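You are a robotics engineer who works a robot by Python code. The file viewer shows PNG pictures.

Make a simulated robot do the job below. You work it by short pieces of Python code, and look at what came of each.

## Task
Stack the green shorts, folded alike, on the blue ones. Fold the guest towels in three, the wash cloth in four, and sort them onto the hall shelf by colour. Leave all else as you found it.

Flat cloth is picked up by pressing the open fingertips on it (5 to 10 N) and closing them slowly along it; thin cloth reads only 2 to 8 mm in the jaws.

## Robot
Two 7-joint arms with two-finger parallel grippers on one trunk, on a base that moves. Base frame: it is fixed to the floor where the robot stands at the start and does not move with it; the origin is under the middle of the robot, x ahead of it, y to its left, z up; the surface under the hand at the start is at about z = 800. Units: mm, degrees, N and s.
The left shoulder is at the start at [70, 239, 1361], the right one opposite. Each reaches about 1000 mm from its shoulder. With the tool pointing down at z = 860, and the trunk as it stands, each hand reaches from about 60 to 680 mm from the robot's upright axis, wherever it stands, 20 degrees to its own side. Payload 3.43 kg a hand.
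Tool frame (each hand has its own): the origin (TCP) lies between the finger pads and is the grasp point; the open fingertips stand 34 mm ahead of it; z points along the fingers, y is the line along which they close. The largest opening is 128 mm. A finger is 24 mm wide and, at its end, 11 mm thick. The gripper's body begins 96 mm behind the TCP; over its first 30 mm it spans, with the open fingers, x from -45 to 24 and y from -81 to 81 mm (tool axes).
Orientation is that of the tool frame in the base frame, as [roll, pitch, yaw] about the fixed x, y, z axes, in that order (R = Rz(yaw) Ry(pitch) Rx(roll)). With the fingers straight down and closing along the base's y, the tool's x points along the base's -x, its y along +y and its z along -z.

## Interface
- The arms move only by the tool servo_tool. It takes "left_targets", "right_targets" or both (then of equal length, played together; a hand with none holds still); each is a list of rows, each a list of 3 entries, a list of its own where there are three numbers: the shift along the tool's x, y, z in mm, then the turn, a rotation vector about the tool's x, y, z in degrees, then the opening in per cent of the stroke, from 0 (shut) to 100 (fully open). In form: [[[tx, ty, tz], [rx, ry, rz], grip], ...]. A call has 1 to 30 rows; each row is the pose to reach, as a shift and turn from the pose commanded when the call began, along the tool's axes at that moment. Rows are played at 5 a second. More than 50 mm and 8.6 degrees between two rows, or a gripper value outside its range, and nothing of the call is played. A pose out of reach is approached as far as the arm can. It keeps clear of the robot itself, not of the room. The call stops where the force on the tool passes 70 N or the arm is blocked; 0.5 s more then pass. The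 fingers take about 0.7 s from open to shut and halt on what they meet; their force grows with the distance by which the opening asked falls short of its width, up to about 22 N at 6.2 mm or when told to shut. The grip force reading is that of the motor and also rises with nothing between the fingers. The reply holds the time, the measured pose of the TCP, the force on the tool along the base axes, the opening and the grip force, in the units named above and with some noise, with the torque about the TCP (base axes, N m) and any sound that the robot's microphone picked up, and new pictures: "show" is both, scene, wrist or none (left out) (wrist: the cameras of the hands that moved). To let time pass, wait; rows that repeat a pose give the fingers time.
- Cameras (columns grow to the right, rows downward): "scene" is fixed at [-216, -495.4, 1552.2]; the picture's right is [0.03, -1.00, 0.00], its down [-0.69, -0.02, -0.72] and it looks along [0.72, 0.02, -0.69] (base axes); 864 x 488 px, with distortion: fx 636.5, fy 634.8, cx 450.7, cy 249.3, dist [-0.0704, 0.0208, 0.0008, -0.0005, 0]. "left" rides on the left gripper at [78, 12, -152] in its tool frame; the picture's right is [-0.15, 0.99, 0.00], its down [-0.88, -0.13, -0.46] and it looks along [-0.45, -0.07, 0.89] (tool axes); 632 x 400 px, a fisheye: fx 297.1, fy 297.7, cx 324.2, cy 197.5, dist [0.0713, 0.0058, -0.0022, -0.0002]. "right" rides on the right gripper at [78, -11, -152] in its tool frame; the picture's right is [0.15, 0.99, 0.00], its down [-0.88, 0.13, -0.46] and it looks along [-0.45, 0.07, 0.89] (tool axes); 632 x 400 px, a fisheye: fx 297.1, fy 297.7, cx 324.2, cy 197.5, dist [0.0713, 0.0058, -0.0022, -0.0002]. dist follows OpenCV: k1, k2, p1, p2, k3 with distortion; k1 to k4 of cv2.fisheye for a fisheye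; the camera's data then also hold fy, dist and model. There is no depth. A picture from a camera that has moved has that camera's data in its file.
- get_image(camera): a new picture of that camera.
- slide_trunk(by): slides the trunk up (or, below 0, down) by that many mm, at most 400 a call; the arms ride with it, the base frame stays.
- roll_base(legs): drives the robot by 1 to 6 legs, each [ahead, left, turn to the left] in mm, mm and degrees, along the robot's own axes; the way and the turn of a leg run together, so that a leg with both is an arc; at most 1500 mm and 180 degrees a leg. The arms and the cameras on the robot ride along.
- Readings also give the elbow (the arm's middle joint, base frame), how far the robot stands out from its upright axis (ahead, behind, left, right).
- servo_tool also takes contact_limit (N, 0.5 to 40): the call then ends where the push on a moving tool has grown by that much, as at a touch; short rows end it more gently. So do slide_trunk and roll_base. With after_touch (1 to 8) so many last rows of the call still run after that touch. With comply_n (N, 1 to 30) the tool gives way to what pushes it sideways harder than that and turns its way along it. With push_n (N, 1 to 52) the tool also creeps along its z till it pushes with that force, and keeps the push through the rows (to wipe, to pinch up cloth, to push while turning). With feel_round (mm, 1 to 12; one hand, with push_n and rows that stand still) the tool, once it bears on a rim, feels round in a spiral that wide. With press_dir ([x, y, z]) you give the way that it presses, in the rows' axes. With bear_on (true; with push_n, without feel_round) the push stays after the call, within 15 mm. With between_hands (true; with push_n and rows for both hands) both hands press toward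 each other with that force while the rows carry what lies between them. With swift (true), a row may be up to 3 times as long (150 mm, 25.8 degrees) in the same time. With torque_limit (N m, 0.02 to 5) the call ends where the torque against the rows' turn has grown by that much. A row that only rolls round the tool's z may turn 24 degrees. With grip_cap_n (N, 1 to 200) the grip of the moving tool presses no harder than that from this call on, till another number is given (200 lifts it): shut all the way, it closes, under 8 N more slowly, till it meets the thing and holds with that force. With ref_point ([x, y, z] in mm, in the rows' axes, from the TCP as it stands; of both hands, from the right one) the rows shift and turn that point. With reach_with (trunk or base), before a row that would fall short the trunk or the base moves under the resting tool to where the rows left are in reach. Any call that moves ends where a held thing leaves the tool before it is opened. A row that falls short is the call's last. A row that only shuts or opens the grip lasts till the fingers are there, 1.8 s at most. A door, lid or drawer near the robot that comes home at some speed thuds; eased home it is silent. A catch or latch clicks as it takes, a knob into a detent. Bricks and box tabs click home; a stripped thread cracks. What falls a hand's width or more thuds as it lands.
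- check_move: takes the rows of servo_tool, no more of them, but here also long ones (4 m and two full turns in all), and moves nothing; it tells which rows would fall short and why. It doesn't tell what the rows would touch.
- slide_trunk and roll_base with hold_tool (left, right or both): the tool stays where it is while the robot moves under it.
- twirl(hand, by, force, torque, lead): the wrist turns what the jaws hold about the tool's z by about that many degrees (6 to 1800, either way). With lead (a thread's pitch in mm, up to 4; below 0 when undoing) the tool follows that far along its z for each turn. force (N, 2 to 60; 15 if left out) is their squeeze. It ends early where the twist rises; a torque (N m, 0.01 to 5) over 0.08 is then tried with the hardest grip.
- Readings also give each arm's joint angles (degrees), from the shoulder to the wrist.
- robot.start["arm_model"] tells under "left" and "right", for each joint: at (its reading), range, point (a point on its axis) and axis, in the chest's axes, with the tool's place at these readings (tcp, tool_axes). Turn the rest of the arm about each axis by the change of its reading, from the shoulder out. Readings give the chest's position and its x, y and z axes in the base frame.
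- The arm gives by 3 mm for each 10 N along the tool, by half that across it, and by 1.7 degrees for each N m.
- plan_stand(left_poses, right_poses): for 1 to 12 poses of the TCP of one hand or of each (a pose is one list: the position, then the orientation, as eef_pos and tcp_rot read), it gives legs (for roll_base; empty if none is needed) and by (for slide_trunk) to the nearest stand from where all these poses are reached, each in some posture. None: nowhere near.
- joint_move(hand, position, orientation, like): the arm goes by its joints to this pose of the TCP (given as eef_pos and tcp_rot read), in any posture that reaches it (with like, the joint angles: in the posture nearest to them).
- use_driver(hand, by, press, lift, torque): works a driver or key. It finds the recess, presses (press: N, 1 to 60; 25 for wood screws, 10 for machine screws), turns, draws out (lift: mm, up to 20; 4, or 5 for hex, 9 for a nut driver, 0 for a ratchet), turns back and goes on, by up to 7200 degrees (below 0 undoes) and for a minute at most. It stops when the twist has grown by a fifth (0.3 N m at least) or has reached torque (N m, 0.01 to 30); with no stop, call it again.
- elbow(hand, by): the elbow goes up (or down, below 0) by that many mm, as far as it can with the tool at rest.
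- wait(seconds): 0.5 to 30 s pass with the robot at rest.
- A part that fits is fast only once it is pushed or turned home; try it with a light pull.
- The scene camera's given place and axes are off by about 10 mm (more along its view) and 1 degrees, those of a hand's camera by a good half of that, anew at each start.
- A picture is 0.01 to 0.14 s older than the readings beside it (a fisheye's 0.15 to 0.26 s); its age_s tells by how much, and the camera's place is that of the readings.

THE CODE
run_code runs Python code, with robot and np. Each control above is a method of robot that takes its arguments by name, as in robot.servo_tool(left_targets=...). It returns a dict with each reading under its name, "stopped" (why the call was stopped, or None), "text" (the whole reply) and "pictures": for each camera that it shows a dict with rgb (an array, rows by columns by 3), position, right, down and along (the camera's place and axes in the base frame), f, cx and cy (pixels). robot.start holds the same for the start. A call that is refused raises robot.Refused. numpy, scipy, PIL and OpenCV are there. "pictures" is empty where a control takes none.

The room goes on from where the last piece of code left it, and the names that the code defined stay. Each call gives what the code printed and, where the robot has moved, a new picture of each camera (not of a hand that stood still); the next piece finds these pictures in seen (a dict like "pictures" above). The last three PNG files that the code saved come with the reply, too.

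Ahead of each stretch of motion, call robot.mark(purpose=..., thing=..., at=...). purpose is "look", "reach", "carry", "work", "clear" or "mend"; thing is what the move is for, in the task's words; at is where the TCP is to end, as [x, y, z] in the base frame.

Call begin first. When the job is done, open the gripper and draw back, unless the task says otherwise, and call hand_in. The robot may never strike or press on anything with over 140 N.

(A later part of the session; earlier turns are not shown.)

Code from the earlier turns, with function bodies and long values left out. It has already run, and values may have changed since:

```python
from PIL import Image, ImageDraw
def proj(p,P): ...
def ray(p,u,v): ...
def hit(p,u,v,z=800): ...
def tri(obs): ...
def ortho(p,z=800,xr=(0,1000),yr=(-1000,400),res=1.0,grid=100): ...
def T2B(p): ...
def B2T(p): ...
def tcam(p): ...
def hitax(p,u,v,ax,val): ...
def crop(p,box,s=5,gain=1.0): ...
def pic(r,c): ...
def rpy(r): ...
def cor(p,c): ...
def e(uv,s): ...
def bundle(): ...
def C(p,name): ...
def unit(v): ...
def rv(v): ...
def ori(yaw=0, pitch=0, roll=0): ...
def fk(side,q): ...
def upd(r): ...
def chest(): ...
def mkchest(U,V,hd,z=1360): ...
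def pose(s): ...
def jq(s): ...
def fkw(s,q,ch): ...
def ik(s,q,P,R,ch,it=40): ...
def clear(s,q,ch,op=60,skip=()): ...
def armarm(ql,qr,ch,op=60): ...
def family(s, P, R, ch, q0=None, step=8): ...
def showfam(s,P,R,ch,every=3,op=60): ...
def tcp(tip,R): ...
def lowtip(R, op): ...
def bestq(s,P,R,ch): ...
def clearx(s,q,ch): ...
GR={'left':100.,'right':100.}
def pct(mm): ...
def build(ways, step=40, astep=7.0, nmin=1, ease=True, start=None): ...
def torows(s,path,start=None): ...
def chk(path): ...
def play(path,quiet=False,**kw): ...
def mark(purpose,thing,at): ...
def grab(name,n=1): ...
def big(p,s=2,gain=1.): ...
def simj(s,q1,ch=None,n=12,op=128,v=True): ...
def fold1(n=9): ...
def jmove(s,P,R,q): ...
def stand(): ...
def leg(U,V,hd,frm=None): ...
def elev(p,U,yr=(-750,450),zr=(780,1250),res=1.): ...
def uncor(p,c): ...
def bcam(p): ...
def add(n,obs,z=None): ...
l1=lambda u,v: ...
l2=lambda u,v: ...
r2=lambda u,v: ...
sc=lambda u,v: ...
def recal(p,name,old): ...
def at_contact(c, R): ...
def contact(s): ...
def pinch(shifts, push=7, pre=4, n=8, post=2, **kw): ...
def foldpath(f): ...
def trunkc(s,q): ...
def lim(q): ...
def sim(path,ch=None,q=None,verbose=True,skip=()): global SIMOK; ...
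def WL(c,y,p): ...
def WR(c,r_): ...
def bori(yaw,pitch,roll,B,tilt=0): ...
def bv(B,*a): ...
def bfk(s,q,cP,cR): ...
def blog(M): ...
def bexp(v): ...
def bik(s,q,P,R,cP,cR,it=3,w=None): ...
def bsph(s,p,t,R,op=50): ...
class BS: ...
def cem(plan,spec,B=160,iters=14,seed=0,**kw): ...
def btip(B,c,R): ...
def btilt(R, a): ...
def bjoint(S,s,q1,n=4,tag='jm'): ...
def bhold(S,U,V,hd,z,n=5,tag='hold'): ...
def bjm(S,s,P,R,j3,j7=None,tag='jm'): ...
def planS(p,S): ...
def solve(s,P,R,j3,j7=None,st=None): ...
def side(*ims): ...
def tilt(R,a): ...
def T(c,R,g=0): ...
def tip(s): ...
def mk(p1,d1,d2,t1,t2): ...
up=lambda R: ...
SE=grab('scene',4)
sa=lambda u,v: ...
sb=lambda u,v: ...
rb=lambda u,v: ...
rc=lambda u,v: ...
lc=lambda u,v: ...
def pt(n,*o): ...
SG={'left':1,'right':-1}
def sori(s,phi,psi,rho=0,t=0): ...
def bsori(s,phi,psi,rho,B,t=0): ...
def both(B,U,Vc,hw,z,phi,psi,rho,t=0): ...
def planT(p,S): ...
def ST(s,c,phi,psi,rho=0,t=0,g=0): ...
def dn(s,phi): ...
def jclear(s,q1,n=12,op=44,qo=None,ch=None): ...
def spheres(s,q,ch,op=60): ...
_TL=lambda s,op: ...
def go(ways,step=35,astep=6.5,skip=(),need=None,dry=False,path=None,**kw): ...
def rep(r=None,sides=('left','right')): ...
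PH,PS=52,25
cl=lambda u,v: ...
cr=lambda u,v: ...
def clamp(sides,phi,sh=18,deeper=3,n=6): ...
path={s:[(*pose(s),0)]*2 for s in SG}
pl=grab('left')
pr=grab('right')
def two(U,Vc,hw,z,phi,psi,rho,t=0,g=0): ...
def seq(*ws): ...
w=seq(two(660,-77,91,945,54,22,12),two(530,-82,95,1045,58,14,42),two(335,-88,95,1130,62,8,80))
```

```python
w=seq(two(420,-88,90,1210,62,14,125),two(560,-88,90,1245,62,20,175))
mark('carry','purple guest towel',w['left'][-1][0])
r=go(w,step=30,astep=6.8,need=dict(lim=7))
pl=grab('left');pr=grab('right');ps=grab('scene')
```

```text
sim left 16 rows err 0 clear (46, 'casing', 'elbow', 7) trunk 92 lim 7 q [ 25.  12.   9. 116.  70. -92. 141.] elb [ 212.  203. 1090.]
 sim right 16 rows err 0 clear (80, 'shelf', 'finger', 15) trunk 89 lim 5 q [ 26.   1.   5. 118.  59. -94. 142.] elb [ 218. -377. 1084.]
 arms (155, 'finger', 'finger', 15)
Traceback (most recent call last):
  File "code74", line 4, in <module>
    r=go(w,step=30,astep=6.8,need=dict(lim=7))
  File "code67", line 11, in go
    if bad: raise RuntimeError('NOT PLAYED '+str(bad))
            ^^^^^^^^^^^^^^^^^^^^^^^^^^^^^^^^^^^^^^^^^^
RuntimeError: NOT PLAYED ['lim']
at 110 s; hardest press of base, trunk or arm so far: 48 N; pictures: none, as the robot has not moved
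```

```python
w=seq(two(450,-88,90,1185,64,12,120),two(560,-88,90,1245,64,20,175))
r=go(w,step=30,astep=6.8,need=dict(lim=7))
pl=grab('left');pr=grab('right');ps=grab('scene')
```

```text
sim left 16 rows err 0 clear (52, 'casing', 'elbow', 6) trunk 92 lim 11 q [ 26.  13.   9. 115.  72. -93. 140.] elb [ 216.  209. 1093.]
 sim right 16 rows err 0 clear (79, 'shelf', 'finger', 15) trunk 91 lim 9 q [ 26.   3.   3. 117.  62. -93. 142.] elb [ 221. -393. 1087.]
 arms (157, 'finger', 'finger', 14)
left tcp [ 546.3   34.2 1252. ] tip [ 560.5    5.6 1240.2] F [-0.5 -2.5 -0.1] op 3.1 gf 20.5 q [ 25.  13.   9. 116.  73. -93. 140.] elb [ 214.  210. 1090.] (59, 'casing', 'elbow')
right tcp [ 545.4 -209.1 1258.3] tip [ 559.6 -180.6 1246.6] F [-1.3  1.8 -0.5] op 3.0 gf 19.4 q [ 26.   3.   4. 119.  62. -94. 143.] elb [ 224. -392. 1086.] (84, 'shelf', 'finger')
at 116 s; hardest press of base, trunk or arm so far: 48 N; pictures: scene, right, left
```

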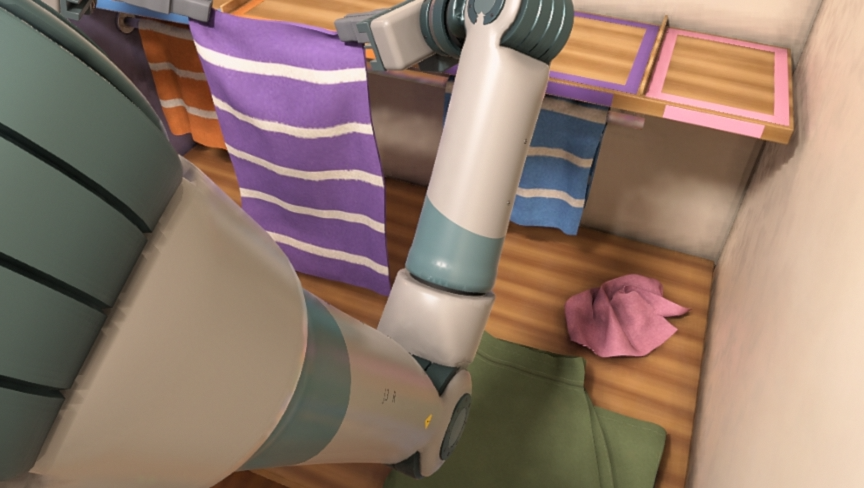

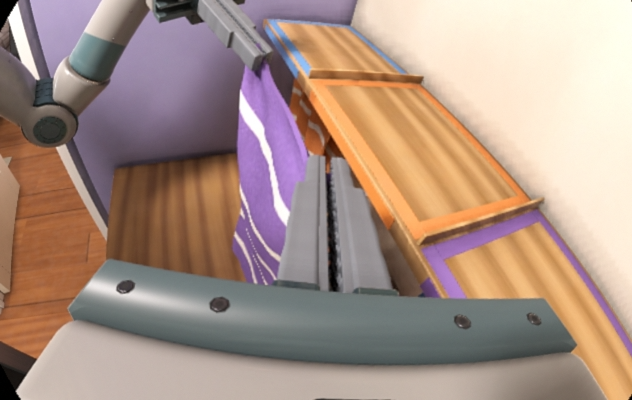

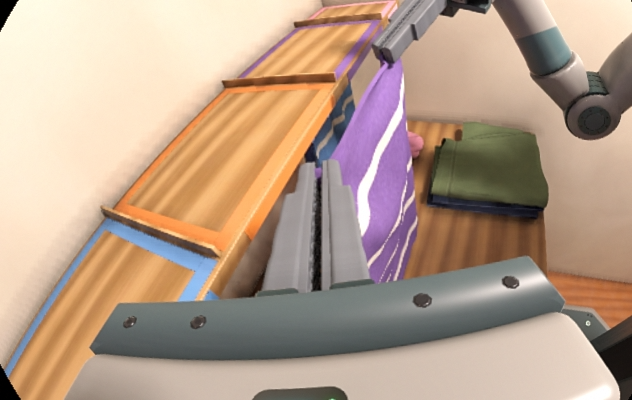

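```python
PLs,PRs,PSs=pl,pr,ps
for U in(530,545,560): print(U,hitax(ps,387.5,294,0,U).round(),hitax(ps,364,45,0,U).round())
print(tri([(ps,387.5,294)]+[(ps,387.5,294)]) if 0 else '')
a=ortho(pl,1188,xr=(580,900),yr=(-720,420),grid=50);b=ortho(pr,1188,xr=(580,900),yr=(-720,420),grid=50);c=ortho(SE,1188,xr=(580,900),yr=(-720,420),grid=50)
im=Image.new('RGB',(a.width,a.height*3));[im.paste(x,(0,i*a.height)) for i,x in enumerate((a,b,c))];im.save('a.png')
elev(ps,548,yr=(-300,150),zr=(780,1300),res=.6).save('b.png')
```

```text
530 [ 530. -225.  852.] [ 530. -221. 1244.]
545 [ 545. -217.  834.] [ 545. -213. 1236.]
560 [ 560. -209.  816.] [ 560. -205. 1228.]
at 116 s; hardest press of base, trunk or arm so far: 48 N; pictures: a.png, b.png
```

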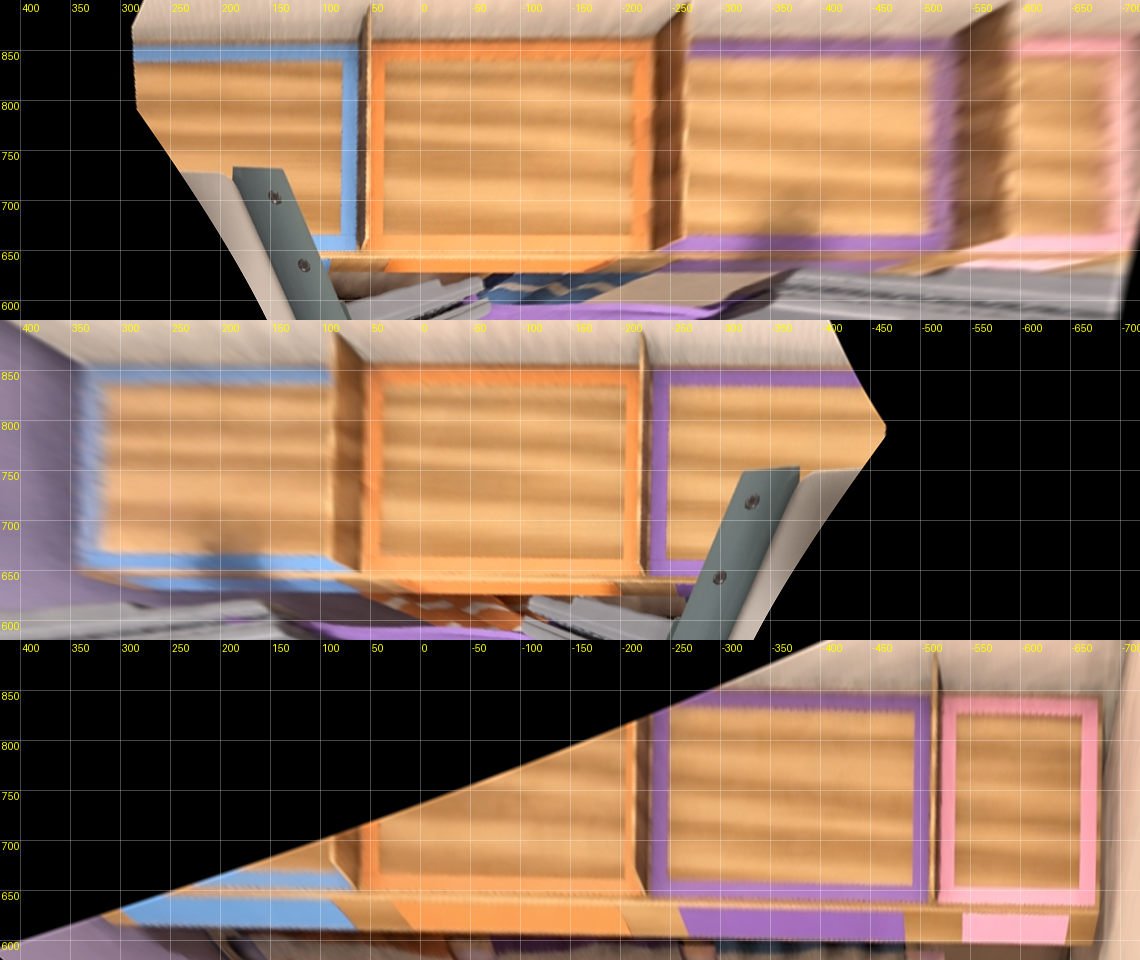

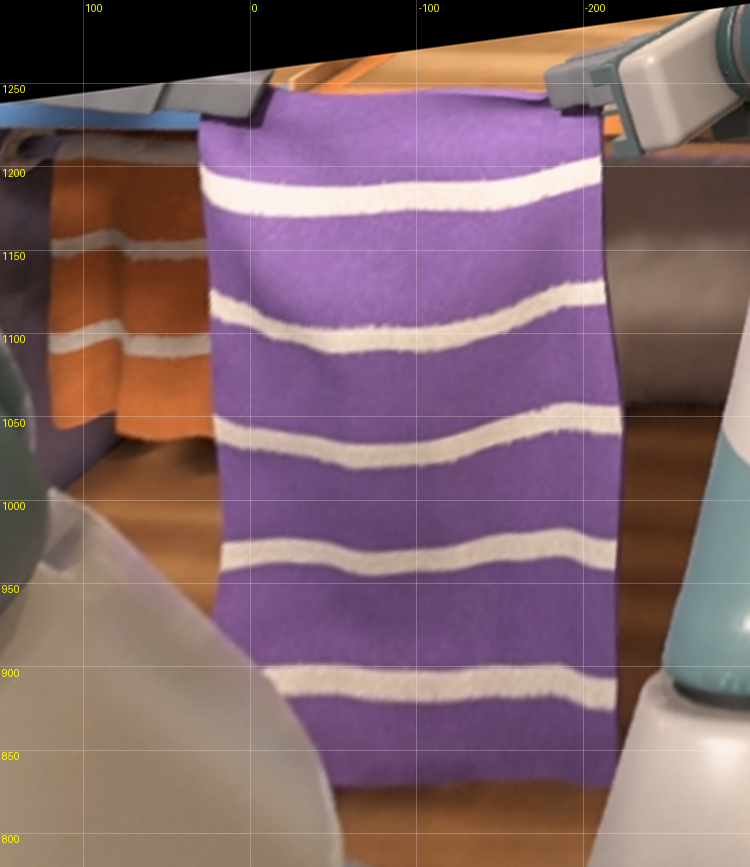

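```python
def lev(z): return {'left':z-2,'right':z+2}
w=seq(two(592,-88,90,lev(1222),66,22,175),two(585,-88,90,lev(1205),68,23,175),two(450,-88,90,lev(1075),76,28,168),two(322,-88,90,lev(945),84,32,165))
mark('work','purple guest towel',w['left'][-1][0])
r=go(w,step=24,astep=6.8)
pl=grab('left');pr=grab('right');ps=grab('scene')
def tops(z=803,xr=(230,680),yr=(-280,100),res=.75,cams=None):
    side(*[ortho(p,z,xr=xr,yr=yr,res=res,grid=50) for p in (cams or (pl,pr,ps))]).save('a.png')
tops()
```

```text
sim left 19 rows err 0 clear (34, 'casing', 'elbow', 12) trunk 117 lim 22 q [-11.  16.   4. 113.  74. -89.  90.] elb [ -38.  236. 1045.]
 sim right 19 rows err 0 clear (38, 'shelf', 'finger', 2) trunk 88 lim 22 q [-10.  10.  -3. 116.  66. -87.  95.] elb [ -34. -442. 1035.]
 arms (158, 'finger', 'finger', 1)
left tcp [321.1  30.3 962. ] tip [324.2   1.6 944.1] F [ 0.3 -2.1 -0.2] op 3.1 gf 19.5 q [-11.  16.   5. 113.  75. -90.  90.] elb [ -39.  233. 1046.] (49, 'lwall', 'elbow')
right tcp [ 318.2 -206.4  963.6] tip [ 321.2 -177.6  945.8] F [-0.6  1.3 -0.3] op 3.0 gf 19.3 q [-10.  10.  -3. 116.  66. -87.  95.] elb [ -36. -446. 1034.] (125, 'stack', 'body')
at 121 s; hardest press of base, trunk or arm so far: 48 N; pictures: scene, right, left, a.png
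```

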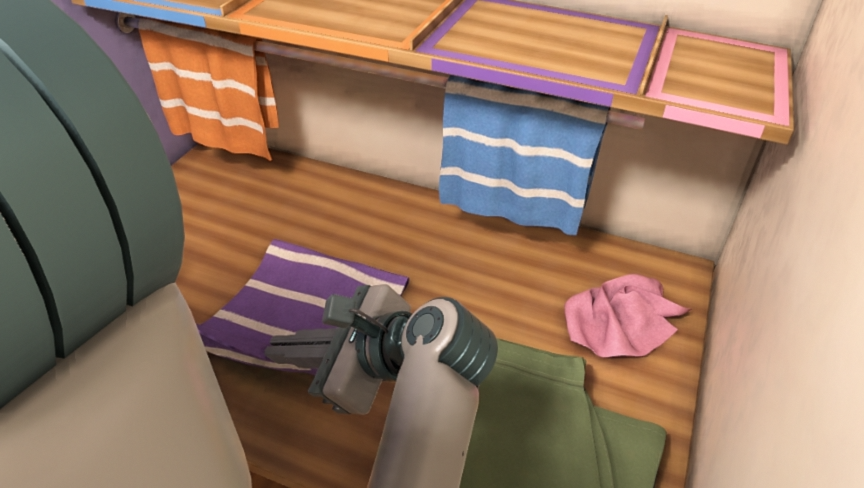

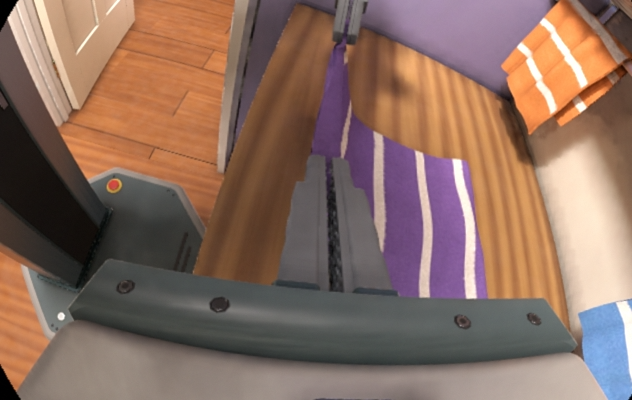

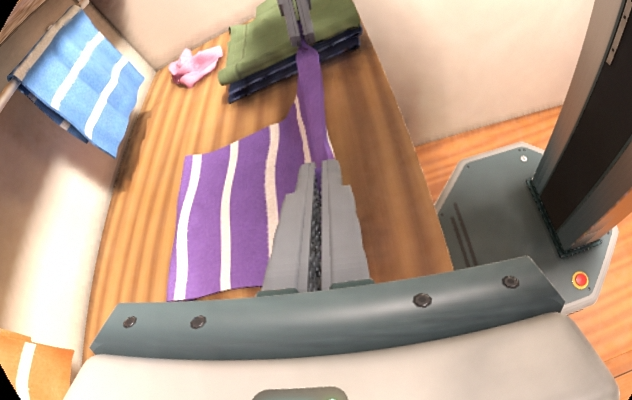

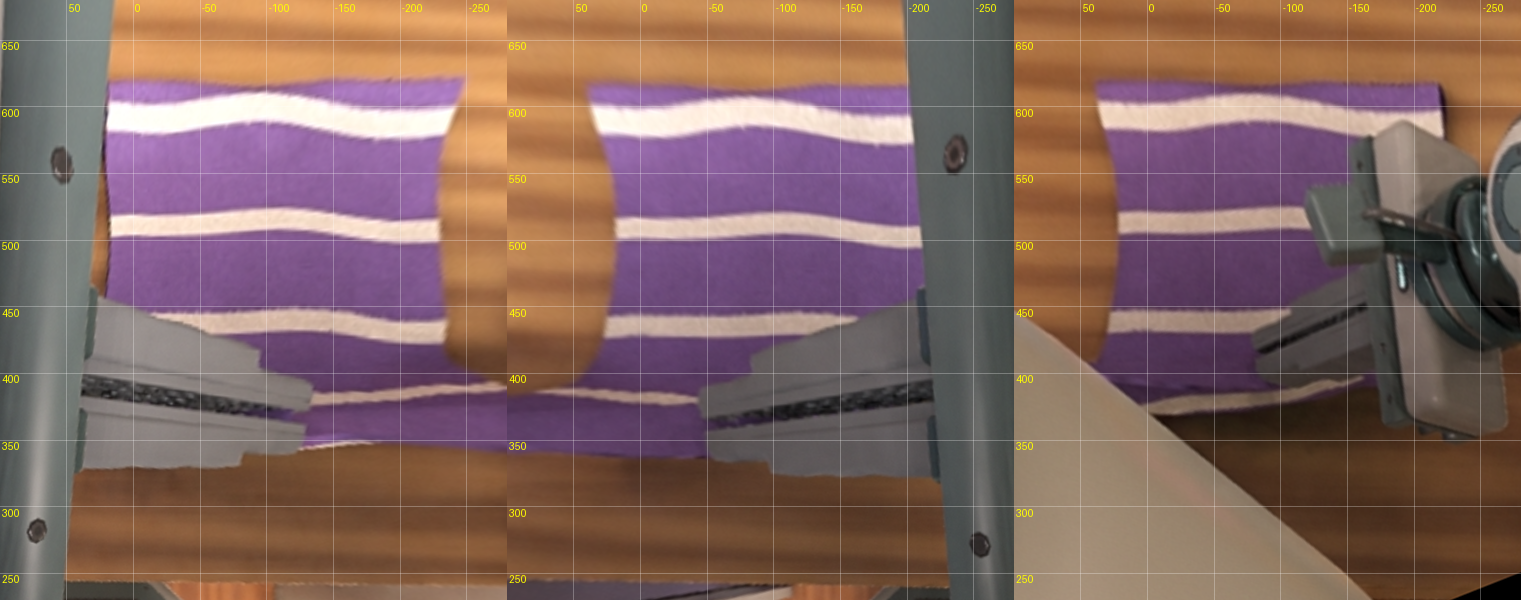

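```python
w=seq(two(275,-88,90,lev(1012),80,25,160))
mark('mend','purple guest towel',w['left'][-1][0])
r=go(w,step=16,astep=6.8)
pl=grab('left');pr=grab('right');ps=grab('scene'); tops()
```

```text
sim left 7 rows err 0 clear (51, 'lwall', 'elbow', 0) trunk 113 lim 19 q [-19.  16.  11. 125.  82. -88.  90.] elb [ -99.  234. 1056.]
 sim right 7 rows err 0 clear (126, 'stack', 'body', 0) trunk 86 lim 16 q [-18.  10.   1. 128.  72. -85.  94.] elb [ -94. -444. 1045.]
 arms (174, 'finger', 'finger', 0)
left tcp [ 268.    31.3 1025.9] tip [ 273.2    1.  1011.4] F [ 0.  -0.1  1.1] op 3.1 gf 19.9 q [-20.  16.  11. 125.  82. -88.  90.] elb [-102.  236. 1059.] (48, 'lwall', 'elbow')
right tcp [ 270.2 -208.3 1031.4] tip [ 275.5 -177.9 1017. ] F [0.3 0.2 0.6] op 3.0 gf 19.3 q [-18.  10.   1. 129.  72. -86.  95.] elb [ -92. -444. 1042.] (162, 'rwall', 'elbow')
at 123 s; hardest press of base, trunk or arm so far: 48 N; pictures: scene, right, left, a.png
```

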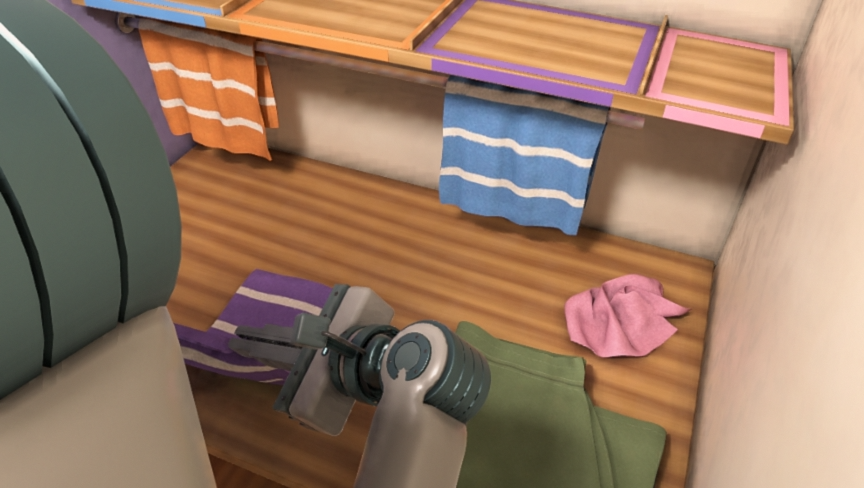

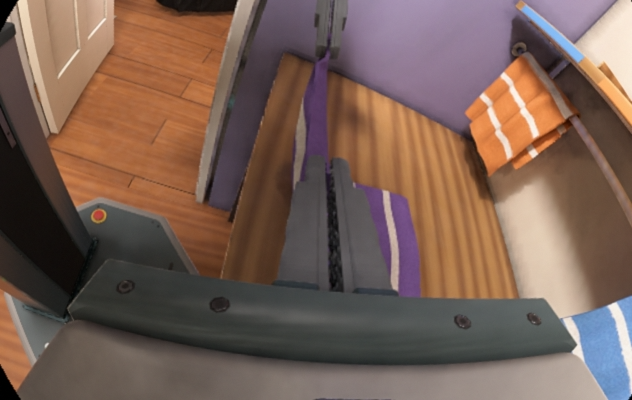

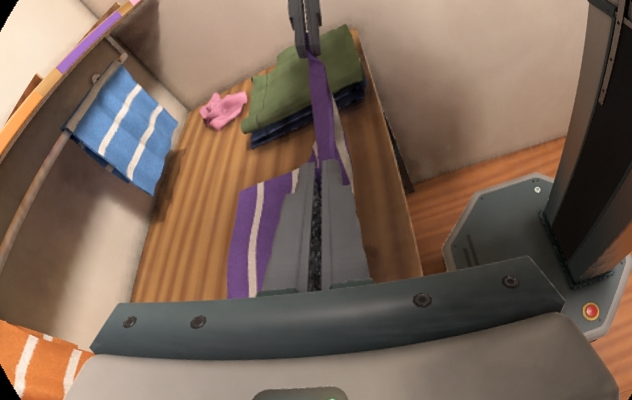

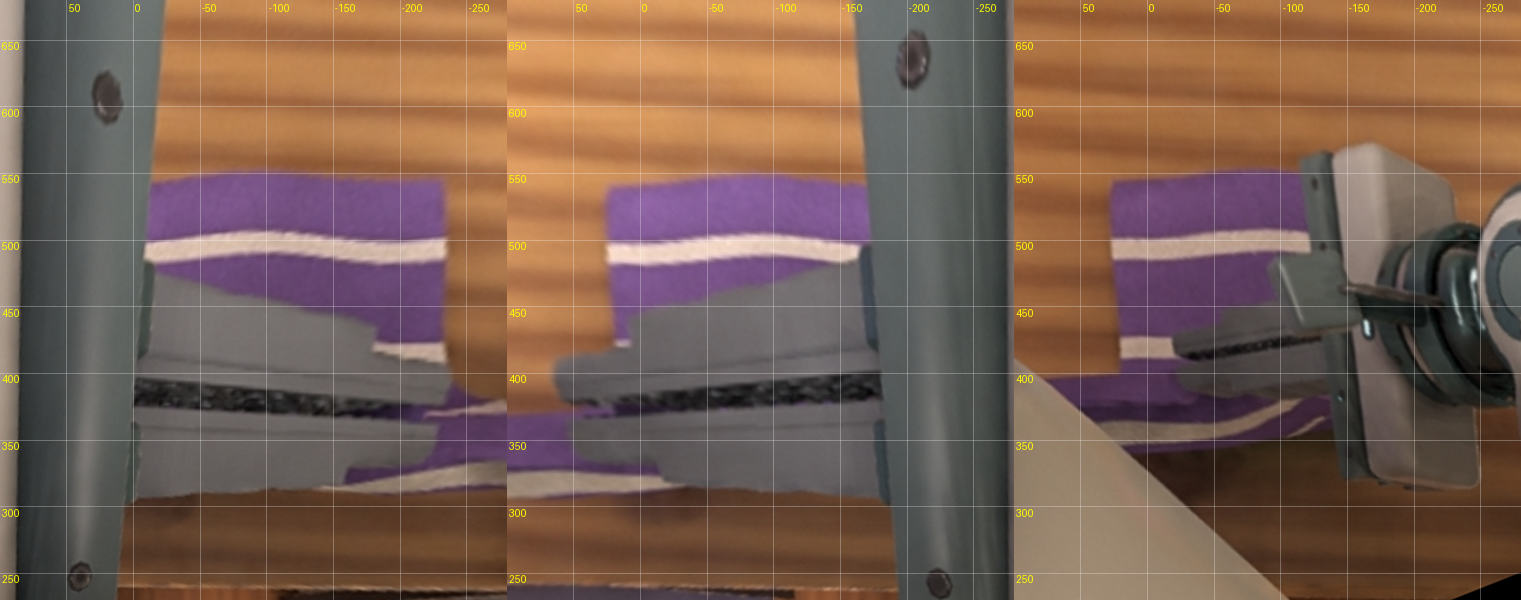

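```python
w=seq(two(278,-92,90,lev(945),82,30,165),two(300,-93,90,lev(900),85,34,175),two(350,-94,90,lev(865),90,40,190),two(392,-94,90,823,92,44,200))
mark('work','purple guest towel',w['left'][-1][0])
r=go(w,step=20,astep=6)
pl=grab('left');pr=grab('right');ps=grab('scene'); tops(806)
side(crop(pl,(120,20,520,300),2,1.1),crop(pr,(120,20,520,300),2,1.1)).save('b.png')
```

```text
sim left 13 rows err 0 clear (50, 'lwall', 'elbow', 0) trunk 109 lim 20 q [  3.  12.  -3.  88.  58. -90. 111.] elb [  62.  199. 1036.]
 sim right 13 rows err 0 clear (29, 'stack', 'body', 12) trunk 82 lim 17 q [  4.   6.  -6.  89.  52. -89. 114.] elb [  62. -406. 1032.]
 arms (163, 'finger', 'finger', 12)
left tcp [395.5  20.6 847.2] tip [394.9  -4.  823.7] F [-0.2 -3.4  0.9] op 3.1 gf 20.0 q [  3.  12.  -2.  89.  58. -90. 111.] elb [  62.  197. 1036.] (70, 'casing', 'elbow')
right tcp [ 393.1 -209.   845. ] tip [ 392.4 -184.6  821.4] F [0.1 2.6 0.3] op 3.0 gf 19.4 q [  3.   6.  -6.  90.  52. -89. 114.] elb [  61. -407. 1033.] (31, 'stack', 'body')
at 127 s; hardest press of base, trunk or arm so far: 48 N; pictures: scene, right, left, a.png, b.png
```

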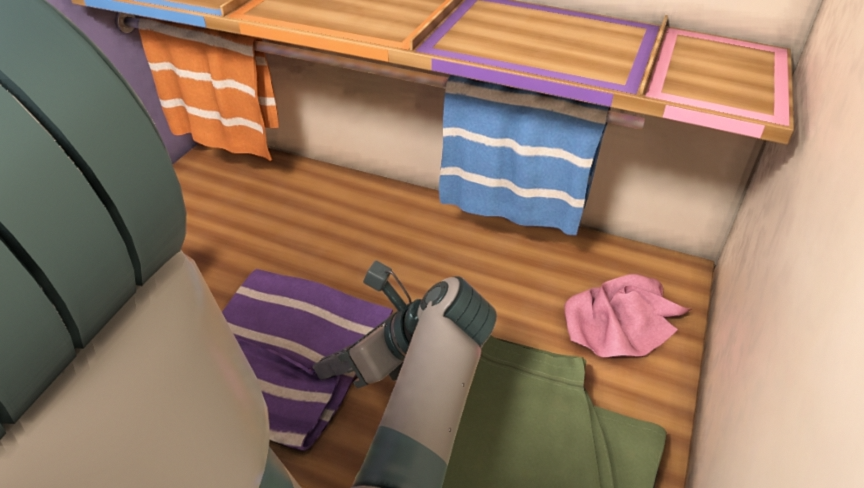

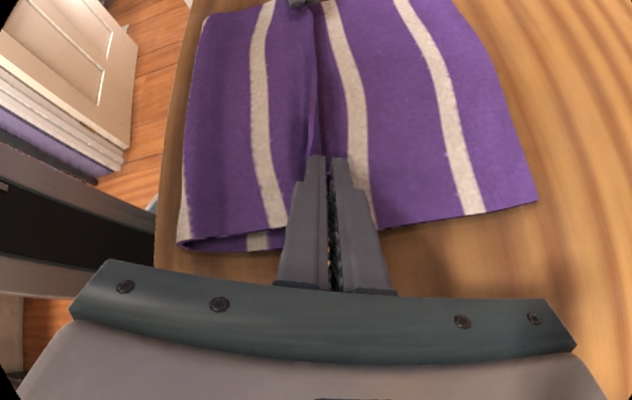

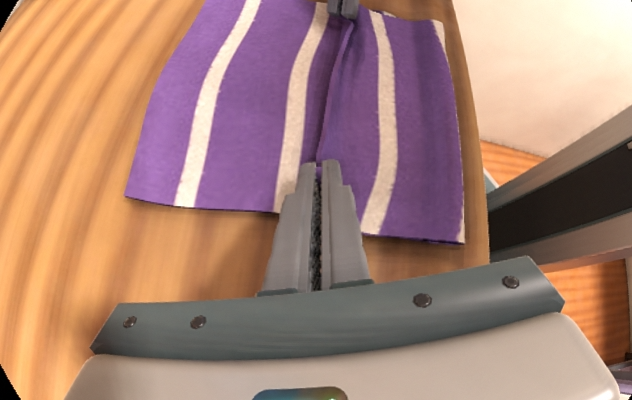

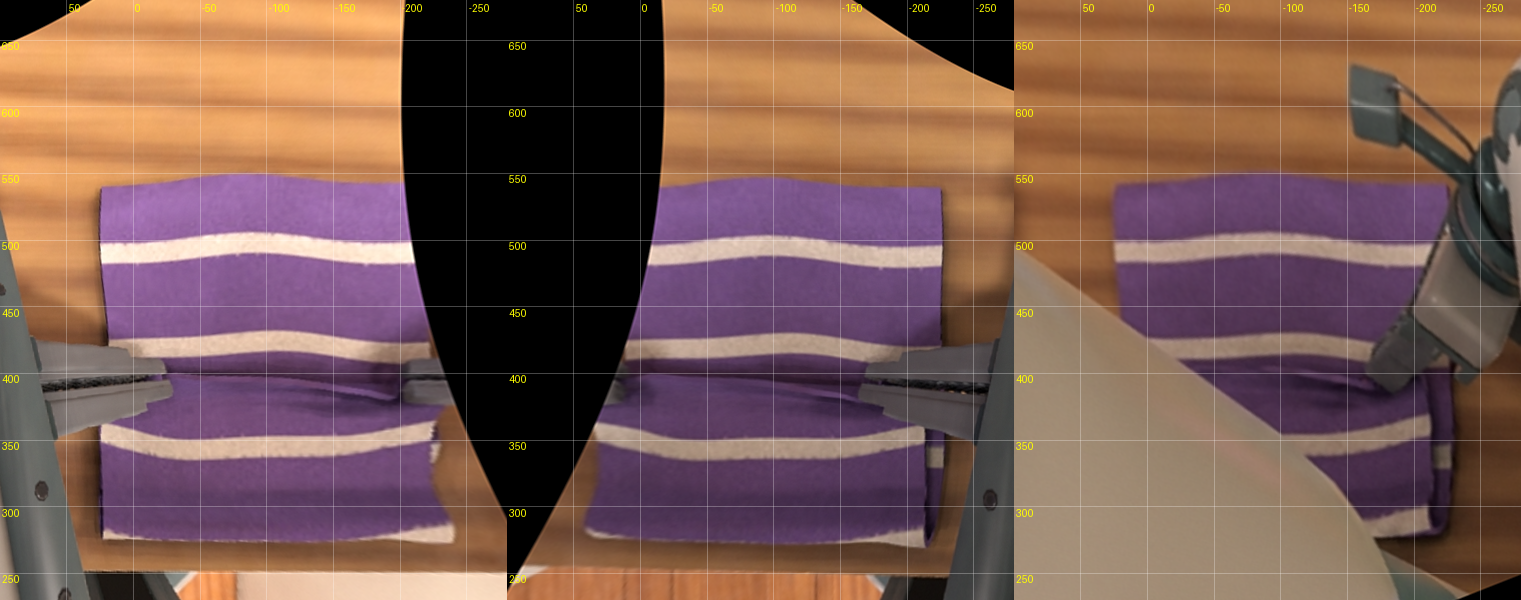

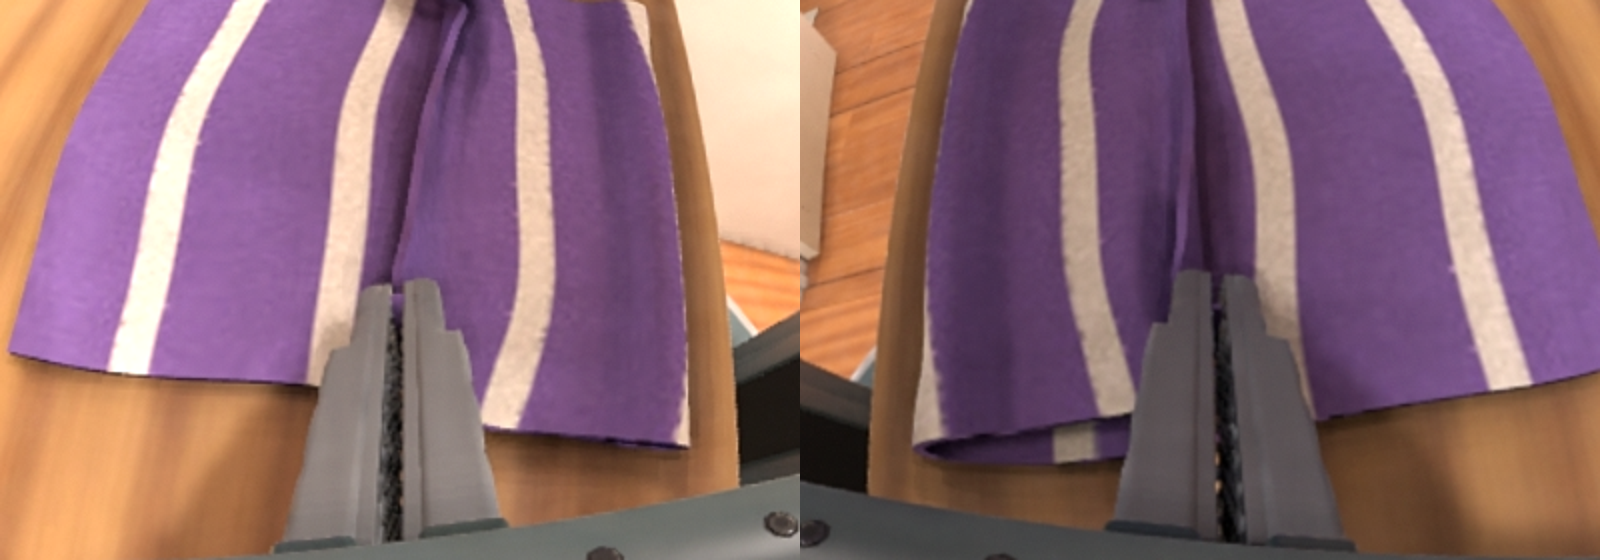

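```python
def rel(d,g=None,R=None,sides=SG):
    out={}
    for s in sides:
        P,R0=pose(s); dd=np.array(d[s] if isinstance(d,dict) else d,float)*([1,1,1] if isinstance(d,dict) else [1,1,1])
        out[s]=(P+dd,R0,GR[s] if g is None else g)
    return out
def cw(U,VL,VR,z,psi,g,t=0,phi=90):
    f=lambda a,s:a[s] if isinstance(a,dict) else a
    out={}
    for s,V in(('left',VL),('right',VR)):
        R=sori(s,f(phi,s),f(psi,s),180,t); out[s]=(at_contact([f(U,s),V,z],R),R,g)
    return out
def chain(*parts):
    # parts: (ways,kwargs) built one after another into one path
    g0=dict(GR); st=None; path=None
    for ways,kw in parts:
        p=build(ways,start=st,**kw); st={s:p[s][-1][:2] for s in p}
        for s in p: GR[s]=p[s][-1][2]
        path=p if path is None else {s:path[s]+p[s] for s in p}
    GR.update(g0); return path
a=two(396,-100,89,820,92,44,200); b=two(404,-100,89,821,92,44,200,g=pct(24))
c=two(410,-100,125,858,92,46,196,g=pct(30))
d=cw(514,12,-214,835,62,pct(40)); f_=cw(514,10,-212,806,62,pct(40))
path=chain((seq(a),dict(step=6,ease=False)),(seq(b),dict(step=3,ease=False)),(seq(c,d),dict(step=22)))
mark('clear','purple guest towel',d['left'][0])
r=go(None,path=path)
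pl=grab('left');pr=grab('right');ps=grab('scene'); tops(805)
```

```text
sim left 15 rows err 0 clear (46, 'casing', 'elbow', 9) trunk 108 lim 21 q [ 20.  12. -15.  80.  44. -90. 104.] elb [ 182.  194. 1070.]
 sim right 15 rows err 0 clear (24, 'stack', 'body', 1) trunk 84 lim 21 q [ 21.   7. -17.  79.  40. -89. 107.] elb [ 186. -412. 1069.]
 arms (161, 'finger', 'finger', 1)
left tcp [513.1  18.8 868.2] tip [513.2   3.  838.1] F [ 0.   1.1 -1. ] op 40.3 gf 0.0 q [ 19.  13. -15.  81.  44. -90. 104.] elb [ 175.  195. 1069.] (72, 'casing', 'elbow')
right tcp [ 514.3 -219.1  871.6] tip [ 514.2 -203.3  841.5] F [0. 0. 0.] op 40.1 gf 0.0 q [ 21.   7. -18.  80.  39. -90. 107.] elb [ 184. -415. 1065.] (85, 'shelf', 'wrist')
at 130 s; hardest press of base, trunk or arm so far: 48 N; pictures: scene, right, left, a.png
```

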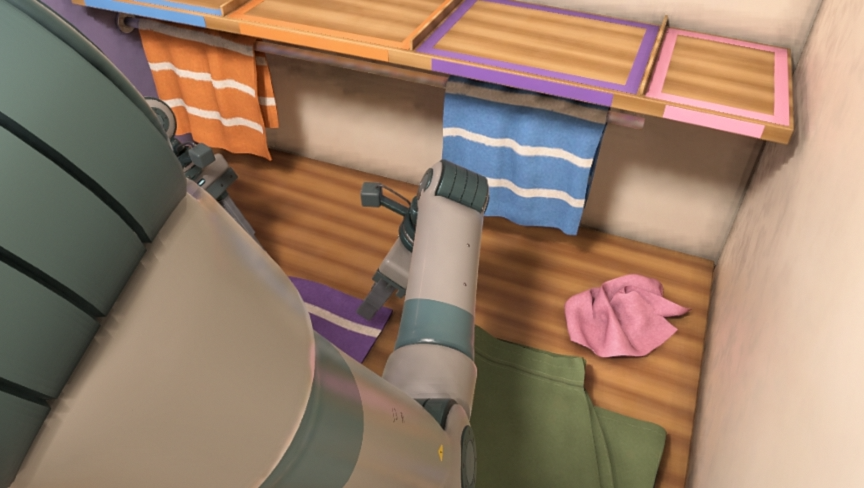

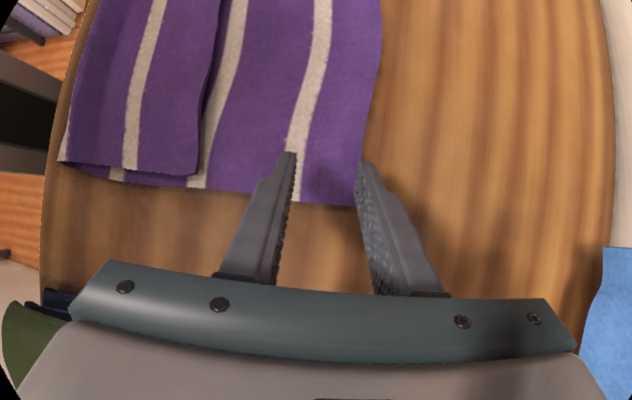

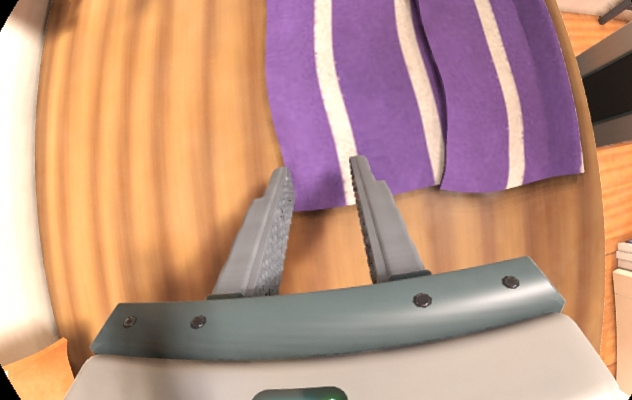

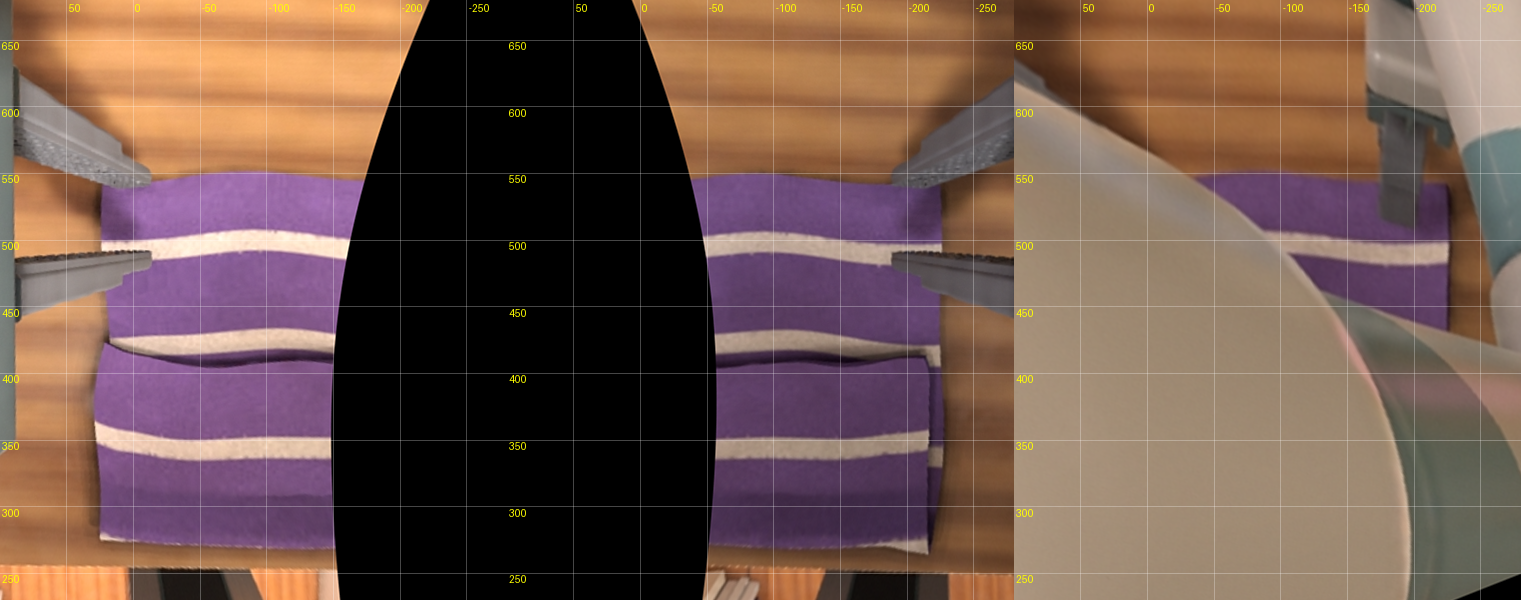

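```python
w=seq(cw(516,11,-212,805,62,pct(40)))
mark('reach','purple guest towel',w['left'][0][0]); r=go(w,step=12)
def pinch(shifts,push=7,pre=4,n=8,post=2,lead=1,**kw):
    path={};pd=[]
    for s,d in shifts.items():
        P,R=pose(s); g=GR[s]; d=np.array(d,float)
        path[s]=[(P,R,g)]*pre+[(P+d*min(1,(k+lead*.5)/n),R,g*(1-k/n)) for k in range(1,n+1)]+[(P+d,R,0)]*post
        pd.append(R.T@[0,0,-1.])
    pd=unit(np.mean(pd,0))
    return play(path,push_n=push,press_dir=[round(float(x),3) for x in pd],**kw)
mark('work','purple guest towel',pose('left')[0]+[-17,0,0])
r=pinch({s:[-17,0,0] for s in SG},push=6,n=7); print(contact('left'),contact('right'))
pl=grab('left');pr=grab('right')
side(crop(pl,(200,50,440,260),3,1.1),crop(pr,(200,50,440,260),3,1.3)).save('b.png')
```

```text
sim left 4 rows err 0 clear (75, 'casing', 'elbow', 0) trunk 130 lim 26 q [ 20.  12. -15.  75.  43. -86. 101.] elb [ 184.  188. 1069.]
 sim right 4 rows err 0 clear (68, 'stack', 'body', 3) trunk 110 lim 26 q [ 21.   6. -18.  74.  39. -85. 104.] elb [ 187. -407. 1068.]
 arms (182, 'cam', 'cam', 3)
left tcp [516.1  15.4 841.4] tip [516.2  -0.6 811.4] F [-0.5 -0.2  1.3] op 40.3 gf 0.1 q [ 20.  12. -15.  76.  43. -87. 102.] elb [ 178.  184. 1068.] (80, 'casing', 'elbow')
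right tcp [ 516.  -216.9  839.9] tip [ 516.2 -201.   809.9] F [0.7 0.2 0.7] op 39.8 gf 0.1 q [ 20.   6. -18.  75.  39. -85. 104.] elb [ 181. -410. 1066.] (70, 'stack', 'body')
left tcp [500.9  14.4 838.7] tip [500.9  -1.7 808.7] F [ 2.3 -0.   7. ] op 4.7 gf 21.7 q [ 18.  12. -15.  79.  43. -87. 102.] elb [ 165.  188. 1063.] (77, 'casing', 'elbow')
right tcp [ 501.2 -218.5  837.8] tip [ 501.4 -202.3  807.9] F [1.5 0.8 6.2] op 4.3 gf 21.6 q [ 18.   7. -17.  78.  39. -86. 105.] elb [ 166. -408. 1060.] (68, 'stack', 'body')
[500.91261725   8.93400458 803.05554398] [ 501.33222362 -212.8523605   802.19449508]
at 134 s; hardest press of base, trunk or arm so far: 48 N; pictures: scene, right, left, b.png
```

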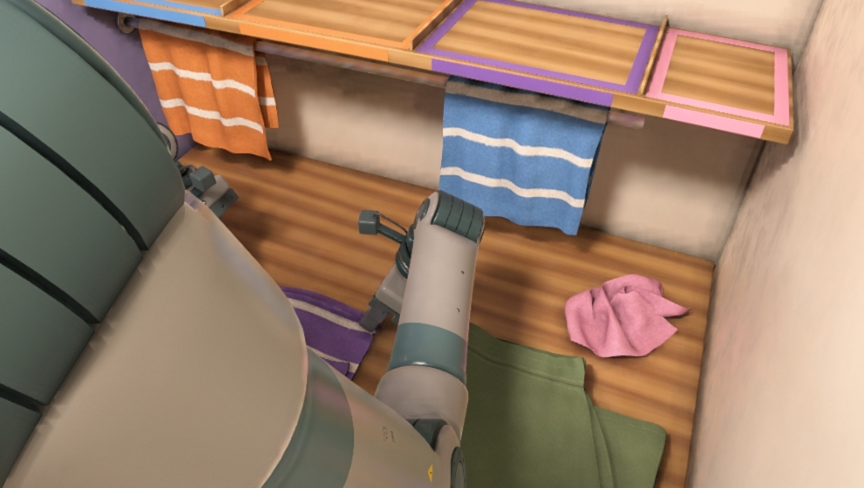

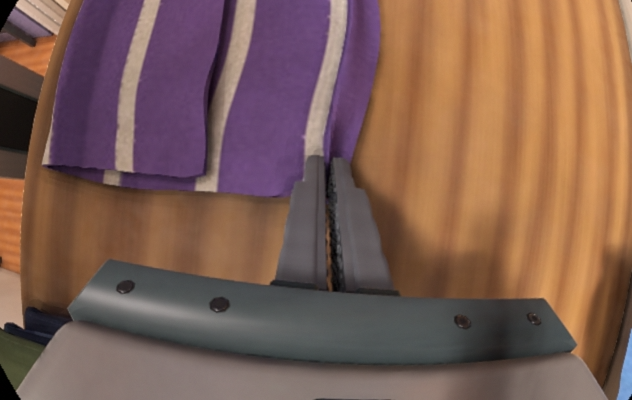

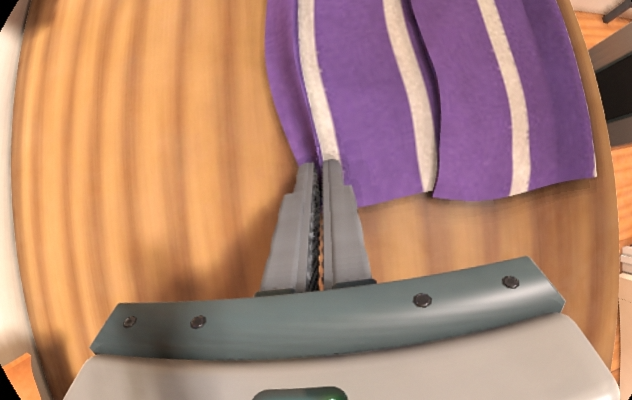

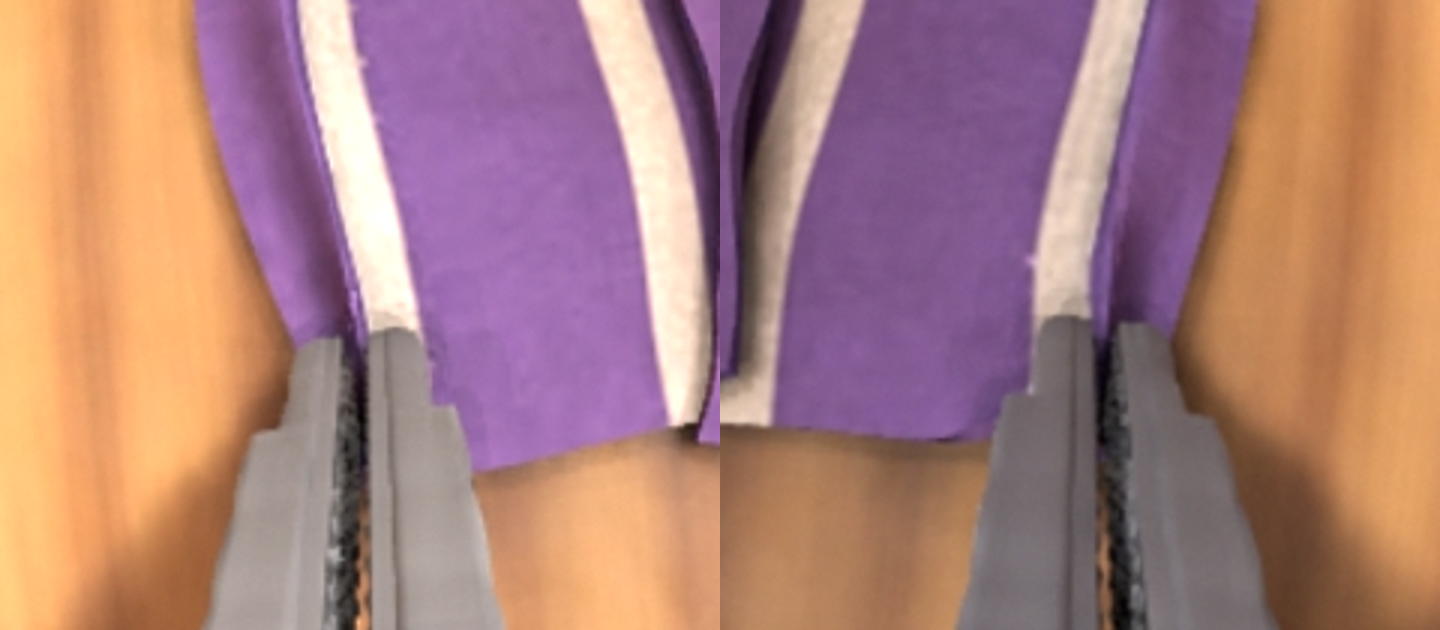

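```python
tl,tr=tip('left'),tip('right'); Vc=(tl[1]+tr[1])/2; hw=(tl[1]-tr[1])/2; print(Vc,hw)
w=seq(two(490,Vc,hw,840,90,62,180,4),two(440,Vc+1,hw,872,90,62,180,16),two(380,Vc+2,hw,862,90,62,180,30),two(338,Vc+3,hw,832,90,62,180,40))
mark('work','purple guest towel',w['left'][-1][0])
r=go(w,step=20)
pl=grab('left');pr=grab('right')
side(crop(pl,(120,20,520,300),2,1.1),crop(pr,(120,20,520,300),2,1.3)).save('b.png')
```

```text
-101.9790605450633 100.32755885484238
 sim left 13 rows err 0 clear (48, 'casing', 'elbow', 5) trunk 111 lim 27 q [-25.  17. -13. 115.  32. -43.  89.] elb [-133.  232. 1066.]
 sim right 13 rows err 0 clear (44, 'stack', 'body', 12) trunk 90 lim 27 q [-22.  14. -20. 114.  22. -44.  95.] elb [-125. -456. 1056.]
 arms (181, 'cam', 'cam', 2)
left tcp [317.4  19.8 852.1] tip [336.6   4.  828.9] F [ 0.2 -1.  -0.2] op 3.9 gf 22.1 q [-25.  17. -12. 115.  32. -44.  87.] elb [-132.  226. 1069.] (56, 'lwall', 'elbow')
right tcp [ 316.4 -215.   853.5] tip [ 335.6 -199.1  830.3] F [-0.2  1.   0. ] op 3.8 gf 22.8 q [-22.  14. -21. 114.  21. -44.  96.] elb [-126. -460. 1054.] (46, 'stack', 'body')
at 138 s; hardest press of base, trunk or arm so far: 48 N; pictures: scene, right, left, b.png
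```

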